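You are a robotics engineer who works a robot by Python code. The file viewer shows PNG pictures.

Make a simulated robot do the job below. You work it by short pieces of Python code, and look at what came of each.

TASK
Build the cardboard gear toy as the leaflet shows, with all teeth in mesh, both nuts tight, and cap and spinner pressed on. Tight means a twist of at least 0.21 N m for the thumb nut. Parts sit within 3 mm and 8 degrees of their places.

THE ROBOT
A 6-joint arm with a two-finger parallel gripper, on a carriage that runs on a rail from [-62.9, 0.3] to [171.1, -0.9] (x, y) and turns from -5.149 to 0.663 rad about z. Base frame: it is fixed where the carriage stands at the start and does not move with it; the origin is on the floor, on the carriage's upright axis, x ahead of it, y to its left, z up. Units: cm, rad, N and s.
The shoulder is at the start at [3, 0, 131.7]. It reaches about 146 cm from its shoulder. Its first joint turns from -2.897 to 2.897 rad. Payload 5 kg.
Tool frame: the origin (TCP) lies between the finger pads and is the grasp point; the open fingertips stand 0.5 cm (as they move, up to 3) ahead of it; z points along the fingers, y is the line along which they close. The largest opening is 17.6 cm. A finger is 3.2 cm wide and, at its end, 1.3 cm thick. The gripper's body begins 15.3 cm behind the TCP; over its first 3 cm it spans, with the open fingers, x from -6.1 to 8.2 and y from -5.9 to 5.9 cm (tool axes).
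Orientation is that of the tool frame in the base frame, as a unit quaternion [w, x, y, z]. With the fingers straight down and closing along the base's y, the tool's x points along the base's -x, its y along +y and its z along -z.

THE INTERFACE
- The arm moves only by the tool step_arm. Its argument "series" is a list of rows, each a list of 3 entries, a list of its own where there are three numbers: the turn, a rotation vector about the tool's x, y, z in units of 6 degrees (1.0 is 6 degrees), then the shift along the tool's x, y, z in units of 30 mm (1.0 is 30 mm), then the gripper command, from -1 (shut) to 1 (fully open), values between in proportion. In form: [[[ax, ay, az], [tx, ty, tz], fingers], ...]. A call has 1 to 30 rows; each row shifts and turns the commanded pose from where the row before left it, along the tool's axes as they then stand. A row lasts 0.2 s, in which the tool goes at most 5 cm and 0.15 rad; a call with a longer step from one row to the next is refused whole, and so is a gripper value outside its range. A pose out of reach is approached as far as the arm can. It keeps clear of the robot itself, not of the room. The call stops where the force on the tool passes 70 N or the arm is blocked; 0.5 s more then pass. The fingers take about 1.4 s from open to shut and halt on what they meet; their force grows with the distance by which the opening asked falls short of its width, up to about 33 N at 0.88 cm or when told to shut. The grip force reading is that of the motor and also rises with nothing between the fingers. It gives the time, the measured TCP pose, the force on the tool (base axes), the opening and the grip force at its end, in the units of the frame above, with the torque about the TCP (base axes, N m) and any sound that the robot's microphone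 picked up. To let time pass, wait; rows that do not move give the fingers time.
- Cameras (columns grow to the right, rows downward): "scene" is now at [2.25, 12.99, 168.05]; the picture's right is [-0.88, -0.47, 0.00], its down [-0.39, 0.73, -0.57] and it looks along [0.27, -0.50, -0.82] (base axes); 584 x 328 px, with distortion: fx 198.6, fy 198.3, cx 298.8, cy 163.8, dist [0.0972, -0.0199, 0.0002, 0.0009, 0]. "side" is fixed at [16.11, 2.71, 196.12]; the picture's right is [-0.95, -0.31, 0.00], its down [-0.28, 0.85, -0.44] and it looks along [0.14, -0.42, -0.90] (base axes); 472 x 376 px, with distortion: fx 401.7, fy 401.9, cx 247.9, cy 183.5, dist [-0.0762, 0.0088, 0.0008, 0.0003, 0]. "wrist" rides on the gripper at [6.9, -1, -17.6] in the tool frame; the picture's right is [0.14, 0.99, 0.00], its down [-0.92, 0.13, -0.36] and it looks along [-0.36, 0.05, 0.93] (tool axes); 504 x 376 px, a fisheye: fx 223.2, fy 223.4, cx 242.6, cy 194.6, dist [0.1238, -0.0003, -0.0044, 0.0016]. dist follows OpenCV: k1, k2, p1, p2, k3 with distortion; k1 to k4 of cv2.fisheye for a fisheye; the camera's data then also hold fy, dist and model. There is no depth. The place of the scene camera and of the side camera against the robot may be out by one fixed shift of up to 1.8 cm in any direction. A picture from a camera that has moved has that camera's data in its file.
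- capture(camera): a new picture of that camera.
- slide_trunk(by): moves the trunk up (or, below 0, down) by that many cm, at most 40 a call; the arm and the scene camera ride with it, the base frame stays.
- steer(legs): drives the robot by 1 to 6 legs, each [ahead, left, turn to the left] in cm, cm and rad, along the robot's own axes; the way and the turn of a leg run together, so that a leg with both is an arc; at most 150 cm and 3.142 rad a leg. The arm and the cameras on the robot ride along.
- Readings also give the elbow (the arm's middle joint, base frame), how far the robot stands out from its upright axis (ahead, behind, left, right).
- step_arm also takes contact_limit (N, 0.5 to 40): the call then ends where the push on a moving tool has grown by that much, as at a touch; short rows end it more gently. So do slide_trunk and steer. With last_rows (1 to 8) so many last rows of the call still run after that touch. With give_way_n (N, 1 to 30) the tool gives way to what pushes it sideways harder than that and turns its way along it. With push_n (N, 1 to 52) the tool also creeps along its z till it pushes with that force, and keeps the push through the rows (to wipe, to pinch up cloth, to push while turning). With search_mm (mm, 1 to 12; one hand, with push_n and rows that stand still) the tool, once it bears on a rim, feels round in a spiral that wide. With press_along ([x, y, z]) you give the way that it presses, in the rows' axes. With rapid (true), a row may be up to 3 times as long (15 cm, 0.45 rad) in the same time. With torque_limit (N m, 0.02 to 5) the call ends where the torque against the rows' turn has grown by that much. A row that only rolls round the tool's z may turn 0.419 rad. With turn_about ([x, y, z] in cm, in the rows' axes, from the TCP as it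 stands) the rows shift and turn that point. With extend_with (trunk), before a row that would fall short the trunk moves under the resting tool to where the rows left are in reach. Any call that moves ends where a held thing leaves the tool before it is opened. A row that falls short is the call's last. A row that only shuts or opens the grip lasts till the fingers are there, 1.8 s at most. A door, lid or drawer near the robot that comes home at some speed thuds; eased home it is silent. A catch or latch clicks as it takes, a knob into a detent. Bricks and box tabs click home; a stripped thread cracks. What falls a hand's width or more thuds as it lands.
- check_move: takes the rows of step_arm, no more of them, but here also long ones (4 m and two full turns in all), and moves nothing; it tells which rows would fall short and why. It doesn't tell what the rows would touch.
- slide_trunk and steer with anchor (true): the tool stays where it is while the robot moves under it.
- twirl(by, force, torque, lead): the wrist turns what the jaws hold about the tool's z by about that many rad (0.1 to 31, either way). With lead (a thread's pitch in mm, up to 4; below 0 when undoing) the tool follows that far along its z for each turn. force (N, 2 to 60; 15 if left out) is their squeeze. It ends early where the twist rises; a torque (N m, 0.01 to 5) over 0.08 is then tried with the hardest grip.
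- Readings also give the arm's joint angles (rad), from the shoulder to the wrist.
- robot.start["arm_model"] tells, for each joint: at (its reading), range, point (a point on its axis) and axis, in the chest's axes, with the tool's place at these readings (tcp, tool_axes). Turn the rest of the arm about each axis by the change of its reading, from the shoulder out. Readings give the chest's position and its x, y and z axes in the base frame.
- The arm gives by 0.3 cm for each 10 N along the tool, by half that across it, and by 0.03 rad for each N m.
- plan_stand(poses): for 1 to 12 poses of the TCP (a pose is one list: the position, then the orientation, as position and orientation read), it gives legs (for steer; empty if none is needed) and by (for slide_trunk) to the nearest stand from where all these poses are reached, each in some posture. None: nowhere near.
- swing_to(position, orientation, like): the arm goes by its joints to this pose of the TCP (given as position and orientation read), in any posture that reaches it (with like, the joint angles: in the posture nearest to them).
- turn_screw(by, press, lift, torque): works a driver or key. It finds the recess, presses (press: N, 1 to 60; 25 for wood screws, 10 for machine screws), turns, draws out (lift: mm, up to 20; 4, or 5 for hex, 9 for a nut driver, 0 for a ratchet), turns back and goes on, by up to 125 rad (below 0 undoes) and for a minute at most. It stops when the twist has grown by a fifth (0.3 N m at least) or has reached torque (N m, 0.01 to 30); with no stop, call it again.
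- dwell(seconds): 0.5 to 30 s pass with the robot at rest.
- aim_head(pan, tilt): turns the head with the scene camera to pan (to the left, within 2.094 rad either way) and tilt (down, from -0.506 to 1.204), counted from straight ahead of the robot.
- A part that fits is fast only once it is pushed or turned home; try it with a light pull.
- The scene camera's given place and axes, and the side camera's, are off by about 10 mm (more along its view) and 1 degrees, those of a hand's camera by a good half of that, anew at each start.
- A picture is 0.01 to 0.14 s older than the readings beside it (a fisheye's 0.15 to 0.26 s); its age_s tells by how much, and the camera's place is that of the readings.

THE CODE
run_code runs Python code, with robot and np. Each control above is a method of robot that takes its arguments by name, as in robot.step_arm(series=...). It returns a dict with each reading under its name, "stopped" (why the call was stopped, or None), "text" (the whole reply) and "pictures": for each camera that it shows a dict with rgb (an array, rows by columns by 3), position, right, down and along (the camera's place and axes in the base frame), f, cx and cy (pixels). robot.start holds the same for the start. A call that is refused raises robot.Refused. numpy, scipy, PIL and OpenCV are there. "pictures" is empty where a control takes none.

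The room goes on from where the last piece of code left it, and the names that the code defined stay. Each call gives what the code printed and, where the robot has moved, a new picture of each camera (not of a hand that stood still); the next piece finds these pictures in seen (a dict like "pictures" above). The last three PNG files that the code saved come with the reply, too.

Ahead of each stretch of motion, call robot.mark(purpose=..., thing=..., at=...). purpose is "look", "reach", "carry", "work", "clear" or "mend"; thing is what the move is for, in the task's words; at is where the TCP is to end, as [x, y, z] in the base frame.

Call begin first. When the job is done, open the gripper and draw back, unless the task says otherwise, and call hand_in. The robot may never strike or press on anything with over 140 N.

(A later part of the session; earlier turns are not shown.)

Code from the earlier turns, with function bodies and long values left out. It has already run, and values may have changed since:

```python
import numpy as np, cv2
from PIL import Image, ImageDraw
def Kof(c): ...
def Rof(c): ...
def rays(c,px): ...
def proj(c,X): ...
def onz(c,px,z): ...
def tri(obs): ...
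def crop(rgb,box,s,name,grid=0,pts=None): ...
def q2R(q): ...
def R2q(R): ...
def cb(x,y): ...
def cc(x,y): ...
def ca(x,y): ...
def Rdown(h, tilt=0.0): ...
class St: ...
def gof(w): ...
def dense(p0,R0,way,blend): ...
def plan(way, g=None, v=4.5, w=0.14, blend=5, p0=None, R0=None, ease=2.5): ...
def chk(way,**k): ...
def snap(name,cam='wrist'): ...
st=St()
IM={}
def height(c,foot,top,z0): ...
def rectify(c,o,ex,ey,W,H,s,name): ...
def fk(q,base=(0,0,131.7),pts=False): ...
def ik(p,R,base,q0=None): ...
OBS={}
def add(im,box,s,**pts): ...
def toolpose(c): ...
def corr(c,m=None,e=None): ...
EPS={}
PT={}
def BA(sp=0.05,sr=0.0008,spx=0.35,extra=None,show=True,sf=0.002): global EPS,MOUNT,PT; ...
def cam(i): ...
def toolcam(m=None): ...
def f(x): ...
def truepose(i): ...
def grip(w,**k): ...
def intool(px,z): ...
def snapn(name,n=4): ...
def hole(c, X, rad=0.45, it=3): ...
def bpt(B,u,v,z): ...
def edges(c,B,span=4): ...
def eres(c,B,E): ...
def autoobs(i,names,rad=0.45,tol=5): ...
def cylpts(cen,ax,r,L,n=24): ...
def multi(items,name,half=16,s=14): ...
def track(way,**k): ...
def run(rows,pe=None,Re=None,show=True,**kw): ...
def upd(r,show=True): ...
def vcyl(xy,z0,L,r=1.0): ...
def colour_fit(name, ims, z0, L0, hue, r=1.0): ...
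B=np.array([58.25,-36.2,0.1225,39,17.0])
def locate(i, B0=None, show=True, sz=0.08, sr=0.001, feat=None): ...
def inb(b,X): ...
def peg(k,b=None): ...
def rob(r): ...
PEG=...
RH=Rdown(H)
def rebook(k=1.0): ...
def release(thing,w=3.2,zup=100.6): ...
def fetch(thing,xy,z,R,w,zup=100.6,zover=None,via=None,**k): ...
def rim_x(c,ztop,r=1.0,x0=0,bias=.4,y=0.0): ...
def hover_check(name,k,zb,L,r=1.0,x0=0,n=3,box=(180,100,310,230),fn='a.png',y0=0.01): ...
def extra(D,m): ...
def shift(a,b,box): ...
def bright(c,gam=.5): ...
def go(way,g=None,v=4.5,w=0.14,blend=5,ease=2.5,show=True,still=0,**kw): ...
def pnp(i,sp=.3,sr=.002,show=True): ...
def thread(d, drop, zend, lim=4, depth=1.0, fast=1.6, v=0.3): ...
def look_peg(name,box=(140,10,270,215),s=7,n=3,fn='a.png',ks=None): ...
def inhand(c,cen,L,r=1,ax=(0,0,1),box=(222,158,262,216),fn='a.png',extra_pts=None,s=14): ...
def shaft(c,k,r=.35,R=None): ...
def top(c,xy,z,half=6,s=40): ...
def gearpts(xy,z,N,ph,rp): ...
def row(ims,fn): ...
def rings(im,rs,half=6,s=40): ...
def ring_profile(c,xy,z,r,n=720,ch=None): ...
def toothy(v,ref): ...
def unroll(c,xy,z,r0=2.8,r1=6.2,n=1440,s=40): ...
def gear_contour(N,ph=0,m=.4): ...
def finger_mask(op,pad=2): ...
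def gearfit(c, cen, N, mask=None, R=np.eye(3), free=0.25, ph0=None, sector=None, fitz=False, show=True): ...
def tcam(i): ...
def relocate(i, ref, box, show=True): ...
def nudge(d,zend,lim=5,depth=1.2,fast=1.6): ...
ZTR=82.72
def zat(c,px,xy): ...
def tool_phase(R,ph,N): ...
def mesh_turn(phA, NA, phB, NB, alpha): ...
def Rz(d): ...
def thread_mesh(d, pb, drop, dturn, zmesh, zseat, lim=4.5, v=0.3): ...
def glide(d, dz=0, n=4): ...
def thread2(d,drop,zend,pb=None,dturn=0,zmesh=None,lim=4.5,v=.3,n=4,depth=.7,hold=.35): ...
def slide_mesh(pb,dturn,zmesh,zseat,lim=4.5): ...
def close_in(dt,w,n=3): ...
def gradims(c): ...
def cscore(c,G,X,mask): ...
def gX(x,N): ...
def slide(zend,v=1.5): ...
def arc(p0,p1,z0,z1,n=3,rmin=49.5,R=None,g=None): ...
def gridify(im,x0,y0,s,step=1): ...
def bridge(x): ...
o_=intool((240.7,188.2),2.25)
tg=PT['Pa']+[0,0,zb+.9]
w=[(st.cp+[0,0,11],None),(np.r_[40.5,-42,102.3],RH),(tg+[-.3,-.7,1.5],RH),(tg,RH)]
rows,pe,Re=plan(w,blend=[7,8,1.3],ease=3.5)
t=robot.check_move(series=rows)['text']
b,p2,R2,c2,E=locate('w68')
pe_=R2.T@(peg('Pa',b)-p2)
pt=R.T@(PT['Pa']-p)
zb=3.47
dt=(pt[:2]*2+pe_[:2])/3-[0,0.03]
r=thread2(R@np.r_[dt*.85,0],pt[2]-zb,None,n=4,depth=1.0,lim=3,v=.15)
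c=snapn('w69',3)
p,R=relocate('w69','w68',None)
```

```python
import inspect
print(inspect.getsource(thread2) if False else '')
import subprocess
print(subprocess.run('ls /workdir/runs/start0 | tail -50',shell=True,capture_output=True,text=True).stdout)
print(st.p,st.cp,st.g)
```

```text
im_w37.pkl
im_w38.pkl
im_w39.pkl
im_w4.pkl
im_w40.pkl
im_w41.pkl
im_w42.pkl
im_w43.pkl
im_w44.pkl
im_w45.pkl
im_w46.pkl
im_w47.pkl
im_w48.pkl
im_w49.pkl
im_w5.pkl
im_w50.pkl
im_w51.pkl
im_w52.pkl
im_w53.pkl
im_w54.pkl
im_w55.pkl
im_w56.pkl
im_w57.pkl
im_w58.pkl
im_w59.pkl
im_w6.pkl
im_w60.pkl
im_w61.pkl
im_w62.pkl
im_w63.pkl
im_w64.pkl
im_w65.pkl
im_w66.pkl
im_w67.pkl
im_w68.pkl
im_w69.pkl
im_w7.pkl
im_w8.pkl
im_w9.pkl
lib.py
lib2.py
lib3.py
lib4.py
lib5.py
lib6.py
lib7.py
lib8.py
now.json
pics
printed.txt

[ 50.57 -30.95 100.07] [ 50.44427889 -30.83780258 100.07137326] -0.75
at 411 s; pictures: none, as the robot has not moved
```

```python
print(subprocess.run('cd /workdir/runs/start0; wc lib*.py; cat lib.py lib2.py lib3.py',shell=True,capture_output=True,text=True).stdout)
```

```text
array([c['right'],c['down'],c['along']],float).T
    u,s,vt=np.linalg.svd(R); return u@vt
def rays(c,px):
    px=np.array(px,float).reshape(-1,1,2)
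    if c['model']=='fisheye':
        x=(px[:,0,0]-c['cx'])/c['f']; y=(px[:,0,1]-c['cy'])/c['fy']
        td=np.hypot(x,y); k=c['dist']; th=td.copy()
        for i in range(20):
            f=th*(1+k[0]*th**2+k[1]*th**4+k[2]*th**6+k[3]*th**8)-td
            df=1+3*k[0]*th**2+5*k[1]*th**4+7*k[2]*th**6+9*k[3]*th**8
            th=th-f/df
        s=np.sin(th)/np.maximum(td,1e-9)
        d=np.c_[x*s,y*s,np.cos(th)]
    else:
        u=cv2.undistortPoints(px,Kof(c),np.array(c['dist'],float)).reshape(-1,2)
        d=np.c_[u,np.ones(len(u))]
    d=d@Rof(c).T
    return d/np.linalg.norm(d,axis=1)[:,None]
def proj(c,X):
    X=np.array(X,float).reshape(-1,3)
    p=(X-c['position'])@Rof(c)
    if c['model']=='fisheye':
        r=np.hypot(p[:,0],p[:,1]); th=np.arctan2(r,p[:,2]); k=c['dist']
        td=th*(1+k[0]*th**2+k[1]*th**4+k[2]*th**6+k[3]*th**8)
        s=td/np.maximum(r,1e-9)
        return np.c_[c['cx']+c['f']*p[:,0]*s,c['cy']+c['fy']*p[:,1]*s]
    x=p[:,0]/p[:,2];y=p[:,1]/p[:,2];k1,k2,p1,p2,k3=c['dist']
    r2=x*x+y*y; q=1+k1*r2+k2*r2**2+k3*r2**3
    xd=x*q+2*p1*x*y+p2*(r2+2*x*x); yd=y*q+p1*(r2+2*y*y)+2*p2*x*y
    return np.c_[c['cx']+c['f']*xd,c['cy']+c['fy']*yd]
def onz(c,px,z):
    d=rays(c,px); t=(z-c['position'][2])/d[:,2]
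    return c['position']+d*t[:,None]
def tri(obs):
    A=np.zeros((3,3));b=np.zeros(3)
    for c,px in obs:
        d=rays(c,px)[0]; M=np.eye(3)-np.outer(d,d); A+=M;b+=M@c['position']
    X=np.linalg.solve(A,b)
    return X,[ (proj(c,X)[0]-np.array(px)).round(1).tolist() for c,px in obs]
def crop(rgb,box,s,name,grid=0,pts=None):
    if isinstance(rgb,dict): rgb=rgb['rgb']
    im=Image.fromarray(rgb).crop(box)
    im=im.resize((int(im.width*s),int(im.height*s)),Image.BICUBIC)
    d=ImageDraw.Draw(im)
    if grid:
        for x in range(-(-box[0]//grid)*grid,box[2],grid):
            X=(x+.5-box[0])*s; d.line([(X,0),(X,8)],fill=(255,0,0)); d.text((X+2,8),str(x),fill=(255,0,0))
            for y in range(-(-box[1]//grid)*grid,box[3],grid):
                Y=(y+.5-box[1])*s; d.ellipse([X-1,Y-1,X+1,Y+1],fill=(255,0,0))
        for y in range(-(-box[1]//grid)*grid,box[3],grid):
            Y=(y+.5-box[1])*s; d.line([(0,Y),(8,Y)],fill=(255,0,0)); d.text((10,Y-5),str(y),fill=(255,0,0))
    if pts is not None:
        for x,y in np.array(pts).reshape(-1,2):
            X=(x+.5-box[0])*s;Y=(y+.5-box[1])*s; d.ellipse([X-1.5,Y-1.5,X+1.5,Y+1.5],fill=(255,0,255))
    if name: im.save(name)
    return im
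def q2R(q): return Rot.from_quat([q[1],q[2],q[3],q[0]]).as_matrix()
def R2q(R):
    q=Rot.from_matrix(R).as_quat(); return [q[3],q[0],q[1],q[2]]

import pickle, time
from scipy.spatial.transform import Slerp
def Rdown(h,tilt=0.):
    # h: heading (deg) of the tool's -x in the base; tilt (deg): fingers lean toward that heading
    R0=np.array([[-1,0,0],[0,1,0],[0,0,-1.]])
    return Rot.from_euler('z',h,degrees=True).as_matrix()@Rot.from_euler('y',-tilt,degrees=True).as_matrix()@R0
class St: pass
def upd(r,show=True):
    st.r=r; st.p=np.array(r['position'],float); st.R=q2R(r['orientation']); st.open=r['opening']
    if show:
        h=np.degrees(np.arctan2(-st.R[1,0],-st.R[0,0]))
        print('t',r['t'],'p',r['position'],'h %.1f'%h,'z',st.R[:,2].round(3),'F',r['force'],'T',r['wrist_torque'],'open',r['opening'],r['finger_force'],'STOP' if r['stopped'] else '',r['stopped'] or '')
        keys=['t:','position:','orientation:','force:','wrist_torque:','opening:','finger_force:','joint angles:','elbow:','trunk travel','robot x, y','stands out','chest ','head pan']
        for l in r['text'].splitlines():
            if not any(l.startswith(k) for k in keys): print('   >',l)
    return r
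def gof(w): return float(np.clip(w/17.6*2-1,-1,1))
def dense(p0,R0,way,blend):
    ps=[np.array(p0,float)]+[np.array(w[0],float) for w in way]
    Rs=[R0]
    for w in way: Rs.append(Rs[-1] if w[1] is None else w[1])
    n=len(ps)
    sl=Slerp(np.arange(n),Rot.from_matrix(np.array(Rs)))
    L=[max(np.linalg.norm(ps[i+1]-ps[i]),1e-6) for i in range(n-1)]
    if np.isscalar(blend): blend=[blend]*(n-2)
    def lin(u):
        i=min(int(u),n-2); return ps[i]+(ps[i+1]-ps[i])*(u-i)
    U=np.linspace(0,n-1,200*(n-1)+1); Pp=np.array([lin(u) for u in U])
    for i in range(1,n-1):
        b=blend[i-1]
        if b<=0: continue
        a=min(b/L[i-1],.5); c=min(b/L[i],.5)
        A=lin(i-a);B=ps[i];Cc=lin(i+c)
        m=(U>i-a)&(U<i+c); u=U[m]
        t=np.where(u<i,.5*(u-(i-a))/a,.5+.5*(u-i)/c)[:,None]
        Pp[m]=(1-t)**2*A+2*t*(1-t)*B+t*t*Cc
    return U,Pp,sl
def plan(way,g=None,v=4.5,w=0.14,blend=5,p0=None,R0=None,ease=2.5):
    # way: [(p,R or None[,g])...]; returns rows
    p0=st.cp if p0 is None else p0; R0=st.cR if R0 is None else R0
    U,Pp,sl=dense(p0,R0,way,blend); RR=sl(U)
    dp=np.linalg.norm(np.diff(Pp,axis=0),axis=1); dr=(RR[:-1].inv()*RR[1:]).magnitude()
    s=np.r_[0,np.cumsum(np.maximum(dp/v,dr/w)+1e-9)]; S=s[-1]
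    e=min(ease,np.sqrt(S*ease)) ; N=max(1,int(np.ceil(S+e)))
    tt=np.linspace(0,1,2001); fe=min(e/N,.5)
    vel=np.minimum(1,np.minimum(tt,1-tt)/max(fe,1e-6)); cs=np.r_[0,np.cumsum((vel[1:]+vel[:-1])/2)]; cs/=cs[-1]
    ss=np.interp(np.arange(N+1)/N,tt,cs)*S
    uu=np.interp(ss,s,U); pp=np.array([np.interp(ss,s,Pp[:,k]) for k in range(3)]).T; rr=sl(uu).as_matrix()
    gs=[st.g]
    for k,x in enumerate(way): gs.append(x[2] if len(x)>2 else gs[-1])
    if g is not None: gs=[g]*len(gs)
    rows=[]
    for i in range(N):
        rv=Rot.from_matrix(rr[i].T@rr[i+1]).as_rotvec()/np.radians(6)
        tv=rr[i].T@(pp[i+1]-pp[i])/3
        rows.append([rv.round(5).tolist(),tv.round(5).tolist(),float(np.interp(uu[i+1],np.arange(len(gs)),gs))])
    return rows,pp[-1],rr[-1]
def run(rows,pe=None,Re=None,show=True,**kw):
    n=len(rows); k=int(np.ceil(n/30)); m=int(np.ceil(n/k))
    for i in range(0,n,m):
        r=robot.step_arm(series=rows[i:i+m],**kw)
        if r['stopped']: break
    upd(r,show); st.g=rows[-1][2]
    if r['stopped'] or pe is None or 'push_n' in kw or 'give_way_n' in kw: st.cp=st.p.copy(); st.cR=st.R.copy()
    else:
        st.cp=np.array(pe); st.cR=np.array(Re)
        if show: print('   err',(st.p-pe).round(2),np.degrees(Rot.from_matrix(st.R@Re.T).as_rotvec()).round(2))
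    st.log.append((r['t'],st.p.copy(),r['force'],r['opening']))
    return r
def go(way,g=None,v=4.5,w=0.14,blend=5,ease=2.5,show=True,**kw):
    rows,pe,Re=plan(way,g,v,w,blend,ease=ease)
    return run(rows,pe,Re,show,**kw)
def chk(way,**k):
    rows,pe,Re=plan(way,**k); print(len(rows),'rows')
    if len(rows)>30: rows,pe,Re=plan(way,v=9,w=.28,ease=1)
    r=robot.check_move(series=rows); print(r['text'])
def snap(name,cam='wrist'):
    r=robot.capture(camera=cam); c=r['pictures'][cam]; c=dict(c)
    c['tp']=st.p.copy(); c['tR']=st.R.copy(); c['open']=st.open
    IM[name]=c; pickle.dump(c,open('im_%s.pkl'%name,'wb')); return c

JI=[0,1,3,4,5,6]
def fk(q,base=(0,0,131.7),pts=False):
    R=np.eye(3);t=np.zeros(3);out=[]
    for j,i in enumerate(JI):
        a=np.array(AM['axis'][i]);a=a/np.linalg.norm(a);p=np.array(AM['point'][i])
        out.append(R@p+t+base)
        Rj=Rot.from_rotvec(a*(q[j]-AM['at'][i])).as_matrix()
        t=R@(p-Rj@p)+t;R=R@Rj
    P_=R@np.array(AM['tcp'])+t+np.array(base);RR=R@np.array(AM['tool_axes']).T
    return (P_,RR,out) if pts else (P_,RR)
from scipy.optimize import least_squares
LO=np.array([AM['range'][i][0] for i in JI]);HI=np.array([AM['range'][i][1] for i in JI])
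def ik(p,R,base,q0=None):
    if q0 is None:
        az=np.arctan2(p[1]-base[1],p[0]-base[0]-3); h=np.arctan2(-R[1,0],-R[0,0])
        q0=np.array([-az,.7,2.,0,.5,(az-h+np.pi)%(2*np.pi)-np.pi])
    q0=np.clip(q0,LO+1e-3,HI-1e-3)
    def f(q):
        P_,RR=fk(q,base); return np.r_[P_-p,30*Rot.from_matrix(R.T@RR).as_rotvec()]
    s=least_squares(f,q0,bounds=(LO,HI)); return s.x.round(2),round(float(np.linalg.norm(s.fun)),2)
at 411 s; pictures: none, as the robot has not moved
```

```python
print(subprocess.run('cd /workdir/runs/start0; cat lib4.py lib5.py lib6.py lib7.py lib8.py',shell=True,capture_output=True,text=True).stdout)
```

```text
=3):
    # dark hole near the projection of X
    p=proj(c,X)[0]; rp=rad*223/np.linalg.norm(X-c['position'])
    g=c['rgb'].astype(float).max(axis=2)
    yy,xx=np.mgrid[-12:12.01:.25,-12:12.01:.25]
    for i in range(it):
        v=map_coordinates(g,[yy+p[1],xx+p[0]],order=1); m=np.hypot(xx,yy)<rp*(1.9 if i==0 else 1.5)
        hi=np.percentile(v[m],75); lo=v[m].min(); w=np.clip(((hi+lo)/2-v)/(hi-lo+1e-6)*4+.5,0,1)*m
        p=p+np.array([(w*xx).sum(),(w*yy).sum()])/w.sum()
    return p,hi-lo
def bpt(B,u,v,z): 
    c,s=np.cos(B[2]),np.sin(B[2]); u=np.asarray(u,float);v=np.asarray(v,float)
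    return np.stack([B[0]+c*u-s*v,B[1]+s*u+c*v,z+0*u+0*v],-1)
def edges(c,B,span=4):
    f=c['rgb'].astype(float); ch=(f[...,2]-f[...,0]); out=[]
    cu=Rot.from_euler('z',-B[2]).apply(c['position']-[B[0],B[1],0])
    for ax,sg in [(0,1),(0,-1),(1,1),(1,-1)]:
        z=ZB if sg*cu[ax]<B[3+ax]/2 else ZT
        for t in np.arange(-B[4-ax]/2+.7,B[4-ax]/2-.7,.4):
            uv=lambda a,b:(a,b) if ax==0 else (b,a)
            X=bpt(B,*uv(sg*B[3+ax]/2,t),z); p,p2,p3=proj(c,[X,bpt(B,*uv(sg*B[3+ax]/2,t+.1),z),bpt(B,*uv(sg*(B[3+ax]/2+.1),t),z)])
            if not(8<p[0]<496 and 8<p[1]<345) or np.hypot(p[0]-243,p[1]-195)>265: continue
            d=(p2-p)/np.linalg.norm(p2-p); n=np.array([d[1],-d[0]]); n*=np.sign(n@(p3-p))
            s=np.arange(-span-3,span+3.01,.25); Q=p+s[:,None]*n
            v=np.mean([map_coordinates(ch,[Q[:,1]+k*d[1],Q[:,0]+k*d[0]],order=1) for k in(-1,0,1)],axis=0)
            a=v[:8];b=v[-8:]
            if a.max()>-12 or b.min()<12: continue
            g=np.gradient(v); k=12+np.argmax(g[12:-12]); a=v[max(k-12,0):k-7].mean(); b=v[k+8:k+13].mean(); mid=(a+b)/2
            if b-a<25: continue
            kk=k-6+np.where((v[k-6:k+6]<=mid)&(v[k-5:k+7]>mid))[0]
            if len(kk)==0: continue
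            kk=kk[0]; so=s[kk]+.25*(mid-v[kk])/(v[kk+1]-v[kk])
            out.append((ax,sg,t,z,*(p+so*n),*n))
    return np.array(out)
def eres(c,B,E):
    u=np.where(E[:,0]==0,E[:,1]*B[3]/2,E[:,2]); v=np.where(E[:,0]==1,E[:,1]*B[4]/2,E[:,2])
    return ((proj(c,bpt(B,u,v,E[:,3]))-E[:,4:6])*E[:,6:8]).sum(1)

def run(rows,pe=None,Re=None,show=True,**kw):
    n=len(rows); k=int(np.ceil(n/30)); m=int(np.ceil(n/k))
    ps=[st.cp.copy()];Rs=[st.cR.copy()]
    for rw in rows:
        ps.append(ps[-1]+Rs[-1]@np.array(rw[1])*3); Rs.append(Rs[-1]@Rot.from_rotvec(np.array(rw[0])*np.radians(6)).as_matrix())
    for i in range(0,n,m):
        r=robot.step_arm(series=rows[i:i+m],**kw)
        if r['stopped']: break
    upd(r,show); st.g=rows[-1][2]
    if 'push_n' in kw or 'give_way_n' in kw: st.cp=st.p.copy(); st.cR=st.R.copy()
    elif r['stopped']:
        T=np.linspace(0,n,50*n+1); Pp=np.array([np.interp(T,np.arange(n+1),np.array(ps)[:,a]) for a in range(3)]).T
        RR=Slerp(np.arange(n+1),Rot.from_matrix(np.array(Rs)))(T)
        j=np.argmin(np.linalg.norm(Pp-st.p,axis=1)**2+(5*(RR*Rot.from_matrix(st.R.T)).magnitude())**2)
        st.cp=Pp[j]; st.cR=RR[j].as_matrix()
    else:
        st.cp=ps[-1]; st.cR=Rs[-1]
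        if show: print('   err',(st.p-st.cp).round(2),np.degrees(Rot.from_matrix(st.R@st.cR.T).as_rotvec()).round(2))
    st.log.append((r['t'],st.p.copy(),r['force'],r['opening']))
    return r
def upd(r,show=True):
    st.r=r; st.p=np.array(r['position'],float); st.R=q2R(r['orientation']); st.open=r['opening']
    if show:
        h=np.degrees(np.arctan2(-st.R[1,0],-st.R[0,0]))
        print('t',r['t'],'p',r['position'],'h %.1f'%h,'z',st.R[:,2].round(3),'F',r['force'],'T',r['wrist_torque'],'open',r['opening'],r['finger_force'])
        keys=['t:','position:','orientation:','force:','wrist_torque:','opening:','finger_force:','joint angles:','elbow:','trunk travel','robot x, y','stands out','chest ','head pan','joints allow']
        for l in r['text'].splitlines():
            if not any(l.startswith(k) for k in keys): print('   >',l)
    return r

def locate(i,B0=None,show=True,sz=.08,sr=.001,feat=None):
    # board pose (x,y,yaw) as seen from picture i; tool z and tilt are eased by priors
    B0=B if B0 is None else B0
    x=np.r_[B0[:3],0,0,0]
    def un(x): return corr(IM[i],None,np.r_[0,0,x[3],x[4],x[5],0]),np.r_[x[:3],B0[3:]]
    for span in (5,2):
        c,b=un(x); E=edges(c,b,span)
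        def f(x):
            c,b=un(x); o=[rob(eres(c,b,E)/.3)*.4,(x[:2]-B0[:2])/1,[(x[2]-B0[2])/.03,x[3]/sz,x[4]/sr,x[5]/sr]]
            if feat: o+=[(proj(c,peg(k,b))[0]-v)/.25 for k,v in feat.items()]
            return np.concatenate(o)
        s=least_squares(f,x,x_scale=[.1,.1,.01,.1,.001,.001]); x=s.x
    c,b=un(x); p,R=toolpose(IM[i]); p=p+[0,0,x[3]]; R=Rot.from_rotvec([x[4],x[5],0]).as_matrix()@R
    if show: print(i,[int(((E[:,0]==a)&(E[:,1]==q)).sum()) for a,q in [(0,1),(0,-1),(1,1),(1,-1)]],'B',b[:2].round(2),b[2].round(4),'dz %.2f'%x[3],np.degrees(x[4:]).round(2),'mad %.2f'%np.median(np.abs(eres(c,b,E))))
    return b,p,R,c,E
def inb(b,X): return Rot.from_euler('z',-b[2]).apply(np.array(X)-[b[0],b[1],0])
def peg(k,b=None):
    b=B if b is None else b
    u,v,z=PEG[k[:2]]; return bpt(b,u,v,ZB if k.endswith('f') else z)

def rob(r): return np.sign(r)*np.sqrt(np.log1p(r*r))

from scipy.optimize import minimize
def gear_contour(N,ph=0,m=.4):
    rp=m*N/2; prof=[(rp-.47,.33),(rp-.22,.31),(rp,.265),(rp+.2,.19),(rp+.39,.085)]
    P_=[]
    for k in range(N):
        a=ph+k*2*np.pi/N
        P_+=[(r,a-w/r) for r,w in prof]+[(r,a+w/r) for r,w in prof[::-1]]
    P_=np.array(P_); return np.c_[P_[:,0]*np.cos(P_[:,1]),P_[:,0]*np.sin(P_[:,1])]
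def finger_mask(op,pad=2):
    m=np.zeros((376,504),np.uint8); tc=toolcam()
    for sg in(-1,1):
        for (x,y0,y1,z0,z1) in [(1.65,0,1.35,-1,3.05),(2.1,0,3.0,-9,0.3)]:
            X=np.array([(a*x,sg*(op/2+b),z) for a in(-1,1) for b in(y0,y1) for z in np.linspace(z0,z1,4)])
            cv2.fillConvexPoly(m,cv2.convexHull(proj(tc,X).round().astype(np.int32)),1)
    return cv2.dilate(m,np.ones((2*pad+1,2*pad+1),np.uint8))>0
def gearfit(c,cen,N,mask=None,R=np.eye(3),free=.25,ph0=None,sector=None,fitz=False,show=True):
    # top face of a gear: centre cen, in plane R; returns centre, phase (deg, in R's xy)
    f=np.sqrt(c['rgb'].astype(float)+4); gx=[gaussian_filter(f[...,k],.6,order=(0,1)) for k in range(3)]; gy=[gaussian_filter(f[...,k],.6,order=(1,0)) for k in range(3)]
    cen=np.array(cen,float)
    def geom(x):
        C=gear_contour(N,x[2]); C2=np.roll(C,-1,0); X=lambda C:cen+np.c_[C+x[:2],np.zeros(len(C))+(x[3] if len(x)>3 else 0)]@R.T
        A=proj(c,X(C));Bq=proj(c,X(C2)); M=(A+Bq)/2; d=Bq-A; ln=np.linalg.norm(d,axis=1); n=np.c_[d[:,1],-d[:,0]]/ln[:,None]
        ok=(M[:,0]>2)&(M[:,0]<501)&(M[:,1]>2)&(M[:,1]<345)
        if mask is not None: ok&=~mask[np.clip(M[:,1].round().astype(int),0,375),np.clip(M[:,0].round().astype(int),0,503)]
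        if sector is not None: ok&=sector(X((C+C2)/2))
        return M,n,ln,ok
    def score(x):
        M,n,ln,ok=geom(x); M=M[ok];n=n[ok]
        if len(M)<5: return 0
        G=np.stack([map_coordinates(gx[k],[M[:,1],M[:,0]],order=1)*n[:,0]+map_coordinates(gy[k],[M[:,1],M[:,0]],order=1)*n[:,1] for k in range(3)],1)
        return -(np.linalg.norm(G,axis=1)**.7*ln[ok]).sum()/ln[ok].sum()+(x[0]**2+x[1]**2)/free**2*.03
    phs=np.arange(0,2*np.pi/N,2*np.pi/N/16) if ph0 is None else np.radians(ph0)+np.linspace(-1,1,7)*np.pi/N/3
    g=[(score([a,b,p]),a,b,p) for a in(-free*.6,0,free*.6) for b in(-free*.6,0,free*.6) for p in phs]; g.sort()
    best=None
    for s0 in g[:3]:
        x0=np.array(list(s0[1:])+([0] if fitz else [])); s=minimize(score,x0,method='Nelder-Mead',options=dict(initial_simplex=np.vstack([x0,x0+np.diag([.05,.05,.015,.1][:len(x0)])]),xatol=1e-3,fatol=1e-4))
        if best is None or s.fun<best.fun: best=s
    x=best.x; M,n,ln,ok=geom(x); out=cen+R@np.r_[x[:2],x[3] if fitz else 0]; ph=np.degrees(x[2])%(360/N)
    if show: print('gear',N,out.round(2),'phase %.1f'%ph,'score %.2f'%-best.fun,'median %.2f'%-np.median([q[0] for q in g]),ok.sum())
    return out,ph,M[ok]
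at 411 s; pictures: none, as the robot has not moved
```

```python
c=snapn('w70',4)
crop(bright(c,.7),(140,110,350,300),5,'a.png',20)
print(subprocess.run('cd /workdir/runs/start0; grep -n "def " lib*.py | cut -c1-140',shell=True,capture_output=True,text=True).stdout)
```

```text
lib.py:5:def Kof(c): return np.array([[c['f'],0,c['cx']],[0,c['fy'],c['cy']],[0,0,1.]])
lib.py:6:def Rof(c):
lib.py:9:def rays(c,px):
lib.py:25:def proj(c,X):
lib.py:37:def onz(c,px,z):
lib.py:40:def tri(obs):
lib.py:46:def crop(rgb,box,s,name,grid=0,pts=None):
lib.py:63:def q2R(q): return Rot.from_quat([q[1],q[2],q[3],q[0]]).as_matrix()
lib.py:64:def R2q(R):
lib2.py:4:def Rdown(h,tilt=0.):
lib2.py:9:def upd(r,show=True):
lib2.py:18:def gof(w): return float(np.clip(w/17.6*2-1,-1,1))
lib2.py:19:def dense(p0,R0,way,blend):
lib2.py:27:    def lin(u):
lib2.py:39:def plan(way,g=None,v=4.5,w=0.14,blend=5,p0=None,R0=None,ease=2.5):
lib2.py:59:def run(rows,pe=None,Re=None,show=True,**kw):
lib2.py:71:def go(way,g=None,v=4.5,w=0.14,blend=5,ease=2.5,show=True,**kw):
lib2.py:74:def chk(way,**k):
lib2.py:78:def snap(name,cam='wrist'):
lib3.py:3:def fk(q,base=(0,0,131.7),pts=False):
lib3.py:14:def ik(p,R,base,q0=None):
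lib3.py:19:    def f(q):
lib4.py:3:def toolpose(c):
lib4.py:5:def corr(c,m=None,e=None):
lib4.py:14:def BA(sp=0.05,sr=0.0008,spx=0.35,extra=None,show=True,sf=0.002):
lib4.py:22:    def f(x,raw=False):
lib4.py:44:def cam(i): return corr(IM[i],None,EPS.get(i))
lib5.py:3:def snapn(name,n=4):
lib5.py:6:def hole(c,X,rad=0.45,it=3):
lib5.py:16:def bpt(B,u,v,z): 
lib5.py:19:def edges(c,B,span=4):
lib5.py:40:def eres(c,B,E):
lib6.py:2:def run(rows,pe=None,Re=None,show=True,**kw):
lib6.py:22:def upd(r,show=True):
lib7.py:2:def locate(i,B0=None,show=True,sz=.08,sr=.001,feat=None):
lib7.py:6:    def un(x): return corr(IM[i],None,np.r_[0,0,x[3],x[4],x[5],0]),np.r_[x[:3],B0[3:]]
lib7.py:9:        def f(x):
lib7.py:17:def inb(b,X): return Rot.from_euler('z',-b[2]).apply(np.array(X)-[b[0],b[1],0])
lib7.py:18:def peg(k,b=None):
lib7.py:22:def rob(r): return np.sign(r)*np.sqrt(np.log1p(r*r))
lib8.py:3:def gear_contour(N,ph=0,m=.4):
lib8.py:10:def finger_mask(op,pad=2):
lib8.py:17:def gearfit(c,cen,N,mask=None,R=np.eye(3),free=.25,ph0=None,sector=None,fitz=False,show=True):
lib8.py:21:    def geom(x):
lib8.py:28:    def score(x):
at 411 s; pictures: a.png
```

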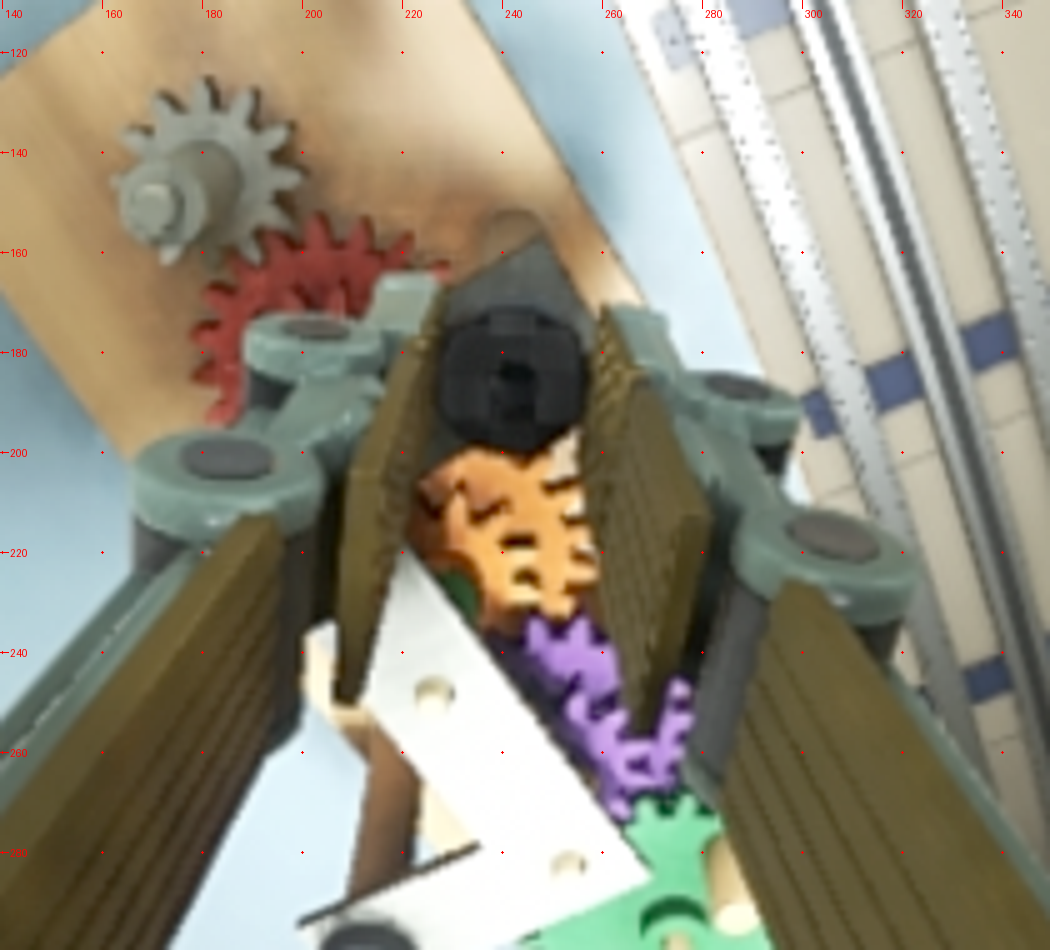

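```python
print(PT.keys()); 
c=IM['w70']
ks=['G1','G2','G3','stub','Pa','Pb','G4']
P_=proj(cam('w69') if 'w69' in EPS else corr(c),[PT[k] for k in ks]); print(dict(zip(ks,P_.round(1).tolist())))
print({k:{i:v for i,v in (OBS[k].items() if isinstance(OBS[k],dict) else [])if i in('w68','w69','w67')} for k in ks if k in OBS} if 'OBS' in globals() else None)
crop(c,(210,232,270,298),14,'a.png',10,pts=P_)
crop(c,(150,130,200,180),14,'b.png',10,pts=P_)
crop(c,(0,0,504,376),2,'c.png',0,pts=P_)
```

```text
dict_keys(['green1', 'blue1', 'blue2', 'yel1', 'white1', 'purple', 'nut1', 'nut2', 'trayc', 'lying', 'bnl', 'bfl', 'Pa', 'Paf', 'G0', 'G0f', 'G1', 'G2', 'G2f', 'G3', 'G3f', 'G4', 'G4f', 'Pb', 'Pbf', 'bnr', 'bfr', 'G1f', 'green2', 'tube2', 'spin', 'h1', 'h2', 'h3', 'h4', 'h5', 'cap', 'yel2', 's0', 's1', 's2', 'red', 'ggear', 'crank', 'pin', 'orange', 'tube1', 'stub'])
{'G1': [193.8, 207.5], 'G2': [225.9, 249.9], 'G3': [253.2, 284.5], 'stub': [170.1, 151.2], 'Pa': [242.4, 181.8], 'Pb': [213.3, 306.8], 'G4': [276.1, 301.2]}
{}
at 411 s; pictures: a.png, b.png, c.png
```

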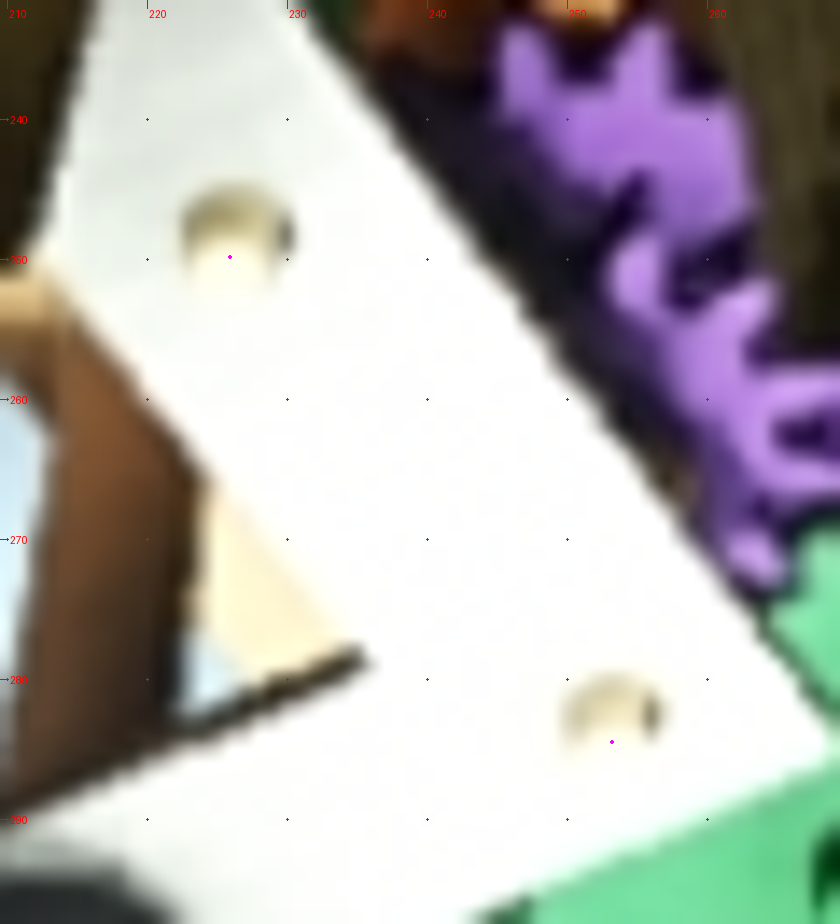

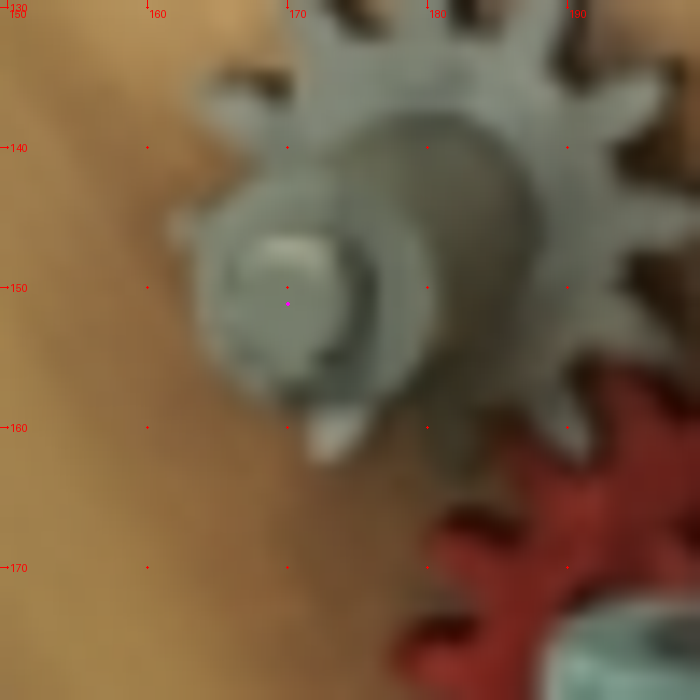

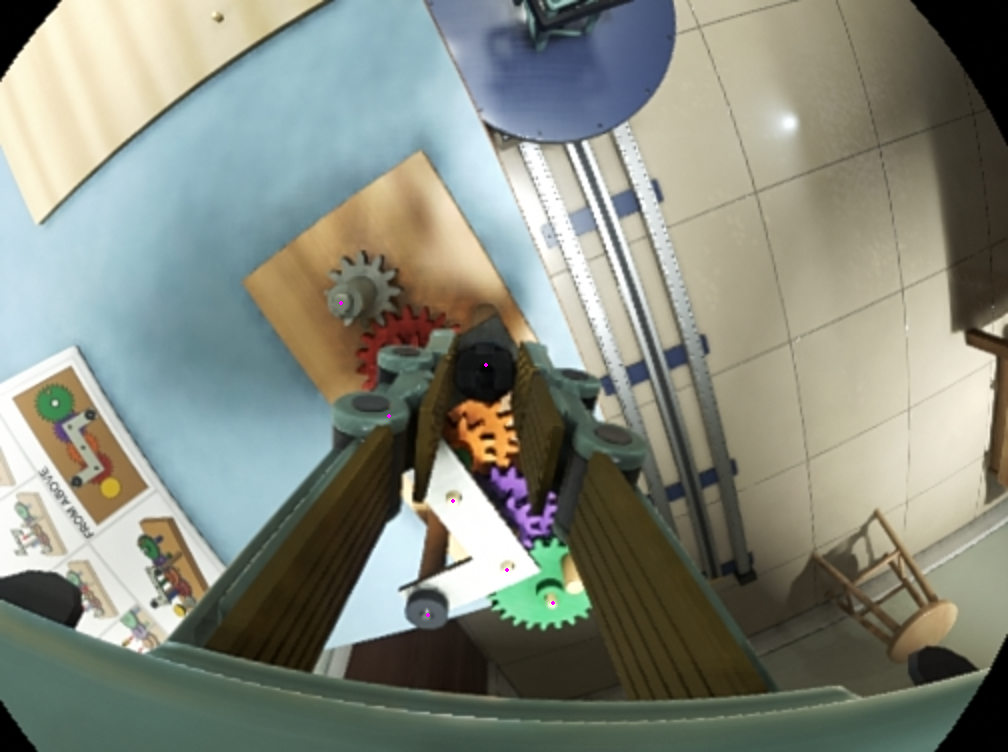

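```python
robot.mark(purpose='carry',thing='thumb nut',at=[50.5,-30.9,99.25])
z=[[0,0,0],[0,0,0],st.g]
r=run([z]*4,push_n=6,search_mm=2)
```

```text
t 416.1 p [50.63, -30.94, 99.16] h -33.0 z [ 0.002 -0.013 -1.   ] F [0.0, -3.8, 0.6] T [0.08, 0.01, 0.01] open 2.88 21.2
   > mean force: [1.8, 1.14, 3.68]
   > the tool went since the first touch: [0.0, 0.03, -0.02]
   > stopped in row 4: it sank and bears again, or is held from two sides; the commanded pose is now the measured one
at 416 s; pictures: scene, wrist, side
```

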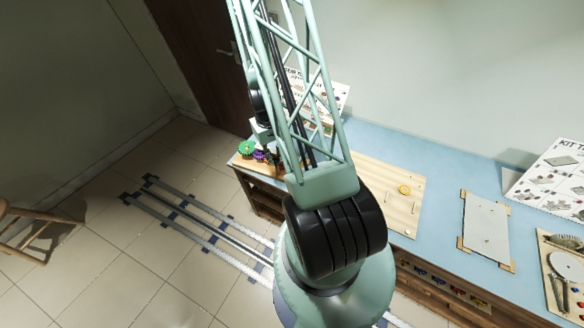

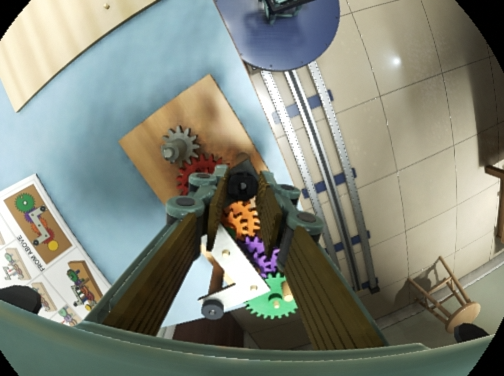

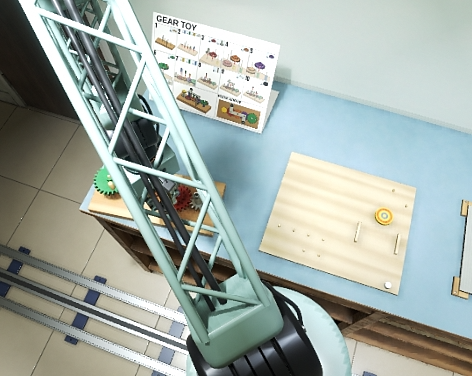

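```python
c=snapn('w71',4)
row_=[crop(bright(IM[k],.55),(205,145,285,225),7,None) for k in('w70','w71')]
im=Image.new('RGB',(1120,560)); im.paste(row_[0],(0,0)); im.paste(row_[1],(560,0)); im.save('a.png')
print(st.R, st.log[-6:])
```

```text
[[-0.8387316   0.54453999  0.0023451 ]
 [ 0.54446801  0.83867763 -0.01320695]
 [-0.0091585  -0.00980026 -0.99991003]] [(294.1, array([ 64.83, -41.75,  99.1 ]), [-0.1, 0.2, -0.3], 2.87), (396.9, array([ 20.45, -53.68,  86.35]), [0.2, -0.1, 0.3], 4.08), (398.4, array([ 20.55, -54.  ,  86.24]), [-0.2, -0.2, 0.2], 2.88), (402.3, array([ 50.4 , -30.91, 100.85]), [1.2, -0.3, 0.0], 2.88), (410.9, array([ 50.57, -30.95, 100.07]), [0.5, -0.2, 0.2], 2.88), (416.1, array([ 50.63, -30.94,  99.16]), [0.0, -3.8, 0.6], 2.88)]
at 416 s; pictures: a.png
```

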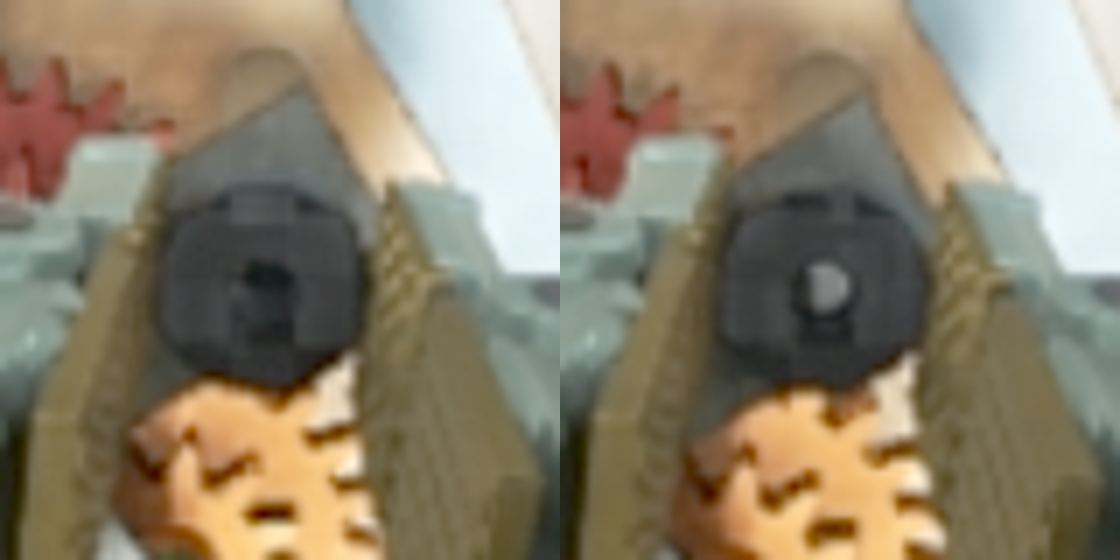

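```python
robot.mark(purpose='work',thing='thumb nut',at=[50.55,-30.95,98.6])
r=robot.twirl(by=31,force=15,torque=0.28,lead=1.5)
upd(r); st.cp=st.p.copy(); st.cR=st.R.copy(); st.g=gof(r['opening'])
print(r.keys())
```

```text
t 484.2 p [50.73, -30.32, 98.83] h 166.6 z [-0.    -0.004 -1.   ] F [0.4, 0.6, -0.2] T [0.0, 0.0, -0.02] open 4.35 0.1
   > mean force: [-0.31, 0.12, -0.9]
   > fingers rolled: 21.642
   > strokes: 8
dict_keys(['stopped', 'text', 't', 'position', 'orientation', 'force', 'mean force', 'wrist_torque', 'opening', 'finger_force', 'joint angles', 'elbow', 'trunk travel left (down, up)', 'robot x, y, heading', 'stands out', 'chest position', 'chest axes', 'head pan, tilt', 'fingers rolled', 'strokes', 'pictures'])
at 484 s; pictures: scene, wrist, side
```

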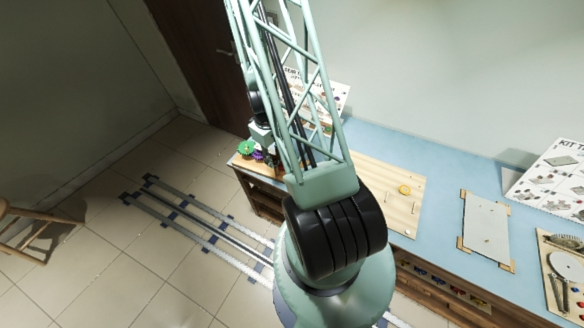

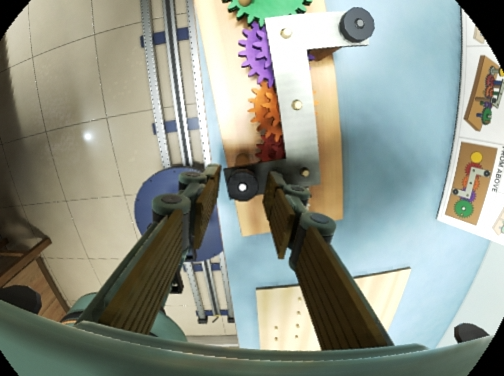

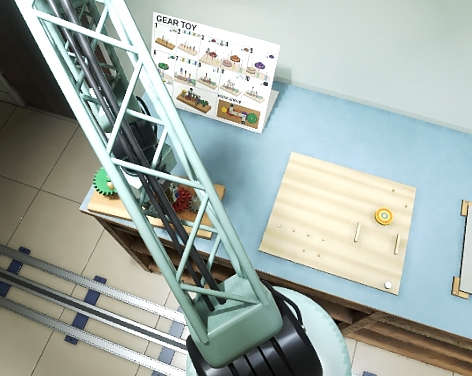

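```python
print(r['text'])
c=snapn('w72',4)
P_=proj(corr(c),[PT[k] for k in ks]); print(dict(zip(ks,P_.round(1).tolist())))
crop(bright(c,.7),(190,0,400,240),4.5,'a.png',20,pts=P_)
print(B)
b,p2,R2,c2,E=locate('w72')
b1,*_=locate('w71')
print(proj(toolcam(),[[0,0,z] for z in (2,2.3,2.6,3)]))
```

```text
t: 484.2
position: [50.73, -30.32, 98.83]
orientation: [0.002, 0.993, -0.117, 0.0]
force: [0.4, 0.6, -0.2]
mean force: [-0.31, 0.12, -0.9]
wrist_torque: [0.0, 0.0, -0.02]
opening: 4.35
finger_force: 0.1
joint angles: [0.703, 0.812, 0.0, 2.517, 0.023, -0.187, 2.639]
elbow: [54.02, -32.69, 179.15]
trunk travel left (down, up): [-34.4, 0.6]
robot x, y, heading: [12.93, -0.06, -0.01]
stands out: [181.1, 99.0, 30.3, 41.9]
chest position: [12.9, -0.05, 137.85]
chest axes: [[1.0, -0.0098, 0.0], [0.0098, 1.0, 0.0], [0.0, 0.0, 1.0]]
head pan, tilt: [-1.082, 0.965]
fingers rolled: 21.642
strokes: 8
{'G1': [309.6, 173.5], 'G2': [300.5, 106.1], 'G3': [287.3, 33.4], 'stub': [305.6, 213.6], 'Pa': [247.6, 189.7], 'Pb': [358.8, 22.6], 'G4': [266.2, -27.4]}
[ 58.25   -36.2      0.1225  39.      17.    ]
w72 [0, 13, 40, 59] B [ 58.43 -35.94] 0.0877 dz -0.04 [0.   0.01] mad 0.11
w71 [0, 39, 40, 38] B [ 58.31 -36.17] 0.1116 dz 0.09 [-0.01  0.  ] mad 0.07
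[[241.8447712  186.96032526]
 [241.84969906 185.90935568]
 [241.85450166 184.88660841]
 [241.86071815 183.5649608 ]]
at 484 s; pictures: a.png
```

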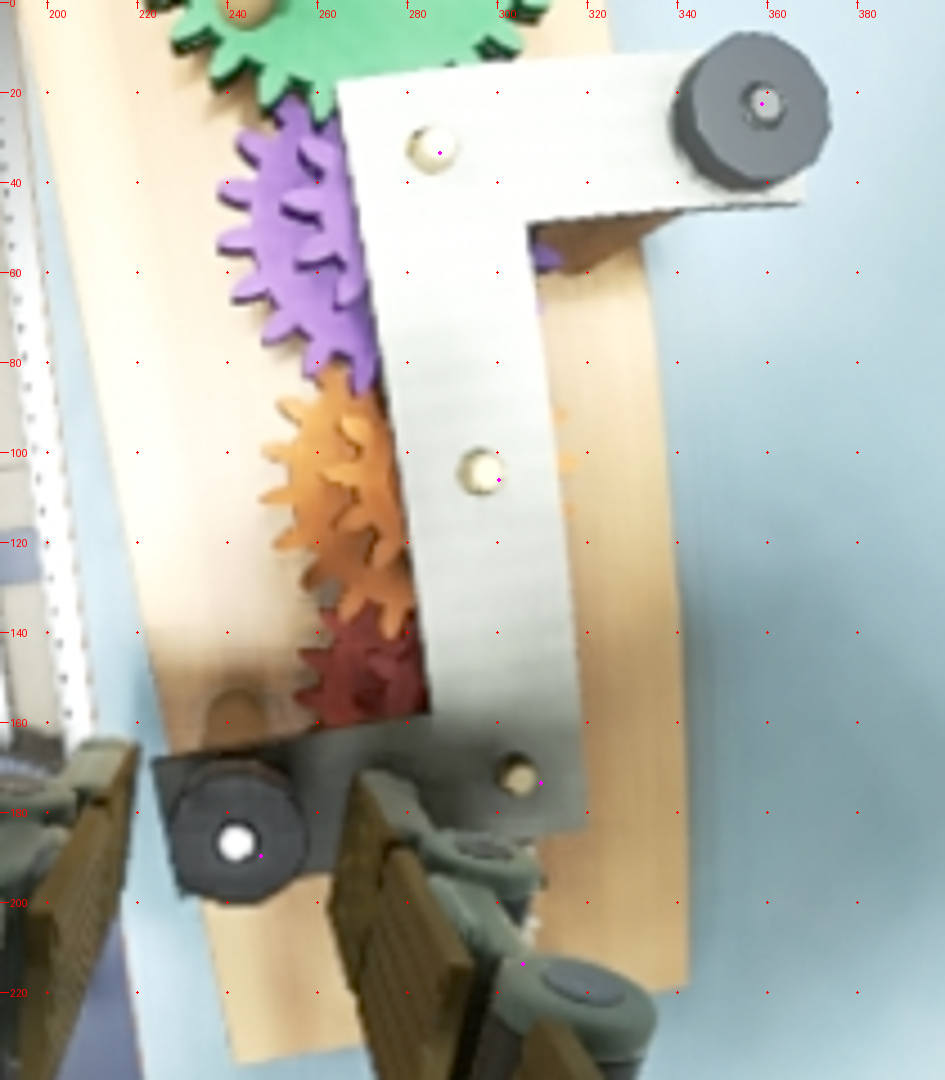

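```python
robot.mark(purpose='work',thing='thumb nut',at=[50.73,-30.32,98.65])
r=robot.twirl(by=12,force=15,torque=0.28,lead=1.5)
upd(r); st.cp=st.p.copy(); st.cR=st.R.copy(); st.g=gof(r['opening'])
c=snapn('w73',4); b,p2,R2,c2,E=locate('w73',B0=b)
```

```text
t 524.3 p [50.6, -30.07, 98.68] h -4.6 z [-0.016 -0.003 -1.   ] F [0.0, 0.6, -0.3] T [-0.01, 0.02, -0.02] open 4.3 0.1
   > mean force: [0.07, 0.14, 0.33]
   > fingers rolled: 4.939
   > strokes: 6
   > stopped: the twist at the wrist rose to the torque asked for
w73 [0, 39, 41, 46] B [ 58.01 -35.61] 0.0865 dz -0.03 [0. 0.] mad 0.07
at 524 s; pictures: scene, wrist, side
```

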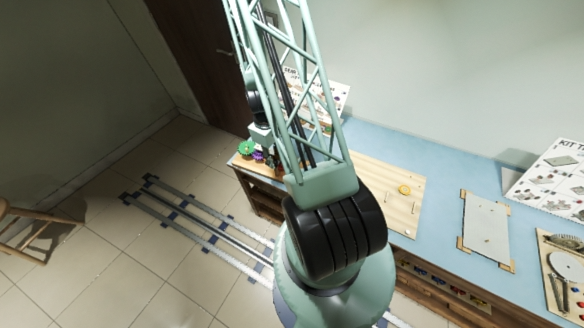

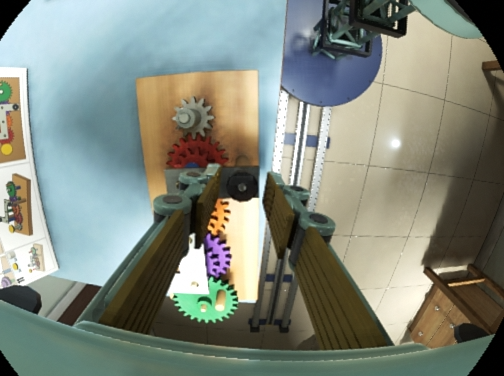

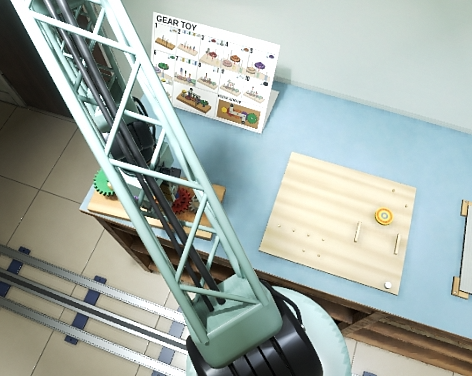

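```python
for k,cc in IM.items():
    if 'tp' in cc: print(k,np.round(cc['tp'],0).tolist(),'%.0f'%np.degrees(np.arctan2(-cc['tR'][1,0],-cc['tR'][0,0])),end=' | ')
print()
print(PEG); print({k:np.round(PT[k],2).tolist() for k in ['G0','G1','G2','G3','G4','Pa','Pb','stub','spin','cap','pin','crank']})
crop(bright(IM['w73'],.75),(125,60,285,330),4,'a.png',20)
```

```text
w0 [67.0, 12.0, 113.0] -0 | w1 [58.0, -36.0, 104.0] -83 | leaf1 [57.0, -69.0, 101.0] -92 | w2 [52.0, -44.0, 104.0] -80 | w3 [22.0, -44.0, 104.0] -80 | w4 [3.0, -41.0, 94.0] -33 | w5 [3.0, -41.0, 86.0] -33 | w6 [3.0, -41.0, 86.0] -33 | w7 [51.0, -37.0, 102.0] -33 | w8 [51.0, -37.0, 97.0] -33 | w9 [51.0, -37.0, 88.0] -33 | w10 [51.0, -37.0, 88.0] -33 | w11 [7.0, -30.0, 89.0] -91 | w12 [7.0, -30.0, 85.0] -89 | w13 [7.0, -30.0, 85.0] -89 | w14 [43.0, -40.0, 93.0] 45 | w15 [43.0, -40.0, 91.0] 45 | w16 [43.0, -39.0, 91.0] 45 | w17 [43.0, -40.0, 88.0] 45 | w18 [43.0, -40.0, 88.0] 46 | w19 [27.0, -52.0, 86.0] -32 | w20 [58.0, -36.0, 101.0] -33 | w21 [58.0, -36.0, 89.0] -33 | w22 [28.0, -37.0, 86.0] -33 | w23 [64.0, -36.0, 101.0] -33 | w24 [65.0, -36.0, 100.0] -33 | w25 [64.0, -36.0, 100.0] -33 | w26 [64.0, -36.0, 101.0] -33 | w27 [31.0, -42.0, 86.0] -33 | w28 [71.0, -34.0, 99.0] -33 | w29 [38.0, -59.0, 88.0] -33 | w30 [51.0, -37.0, 103.0] -33 | w31 [51.0, -37.0, 102.0] -33 | w32 [51.0, -37.0, 92.0] -33 | w33 [4.0, -58.0, 88.0] -33 | w34 [45.0, -38.0, 96.0] -33 | w35 [45.0, -38.0, 96.0] -33 | w36 [45.0, -38.0, 92.0] -21 | w37 [-4.0, -72.0, 87.0] -33 | w38 [57.0, -36.0, 102.0] -33 | w39 [58.0, -36.0, 93.0] -40 | w40 [7.0, -48.0, 89.0] -33 | w41 [64.0, -35.0, 102.0] -33 | w42 [14.0, -71.0, 87.0] -52 | w43 [71.0, -34.0, 98.0] -33 | w44 [71.0, -35.0, 94.0] -40 | w45 [17.0, -44.0, 87.0] -33 | w46 [51.0, -37.0, 101.0] -33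 | w47 [-21.0, -58.0, 86.0] -20 | w48 [58.0, -36.0, 102.0] -33 | w49 [57.0, -37.0, 102.0] -34 | w50 [-21.0, -29.0, 86.0] -33 | w51 [64.0, -36.0, 100.0] -33 | w52 [-10.0, -62.0, 93.0] -33 | w53 [65.0, -42.0, 108.0] -33 | w54 [-15.0, -58.0, 92.0] -33 | w55 [50.0, -31.0, 107.0] -33 | w56 [-9.0, -45.0, 87.0] -1 | w57 [-8.0, -45.0, 87.0] -1 | w58 [58.0, -36.0, 100.0] 7 | w59 [58.0, -36.0, 98.0] 7 | w60 [58.0, -36.0, 98.0] 7 | w61 [31.0, -49.0, 85.0] -33 | w62 [65.0, -42.0, 101.0] -33 | w63 [65.0, -42.0, 99.0] -33 | w64 [65.0, -42.0, 99.0] -36 | w65 [65.0, -42.0, 99.0] -30 | w66 [20.0, -54.0, 86.0] -33 | w67 [50.0, -31.0, 101.0] -33 | w68 [50.0, -31.0, 101.0] -33 | w69 [51.0, -31.0, 100.0] -33 | w70 [51.0, -31.0, 100.0] -33 | w71 [51.0, -31.0, 99.0] -33 | w72 [51.0, -30.0, 99.0] 167 | w73 [51.0, -30.0, 99.0] -5 | 
{'G0': (-13.45, -0.05, 89.8), 'G1': (-7.03, -0.05, 95.75), 'G2': (-0.62, -0.05, 95.75), 'G3': (5.8, -0.05, 95.75), 'G4': (13.02, -0.05, 93.0), 'Pa': (-7.03, 6.15, 96.7), 'Pb': (5.8, -6.25, 96.7)}
{'G0': [44.87, -37.77, 89.71], 'G1': [51.23, -37.01, 95.71], 'G2': [57.6, -36.24, 95.71], 'G3': [63.97, -35.47, 95.71], 'G4': [71.19, -34.59, 92.99], 'Pa': [50.49, -30.85, 96.71], 'Pb': [64.71, -41.62, 96.7], 'stub': [44.85, -37.79, 91.65], 'spin': [-8.72, -51.89, 84.46], 'cap': [-13.65, -31.89, 83.89], 'pin': [4.32, -58.22, 88.76], 'crank': [13.23, -67.0, 87.58]}
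at 524 s; pictures: a.png
```

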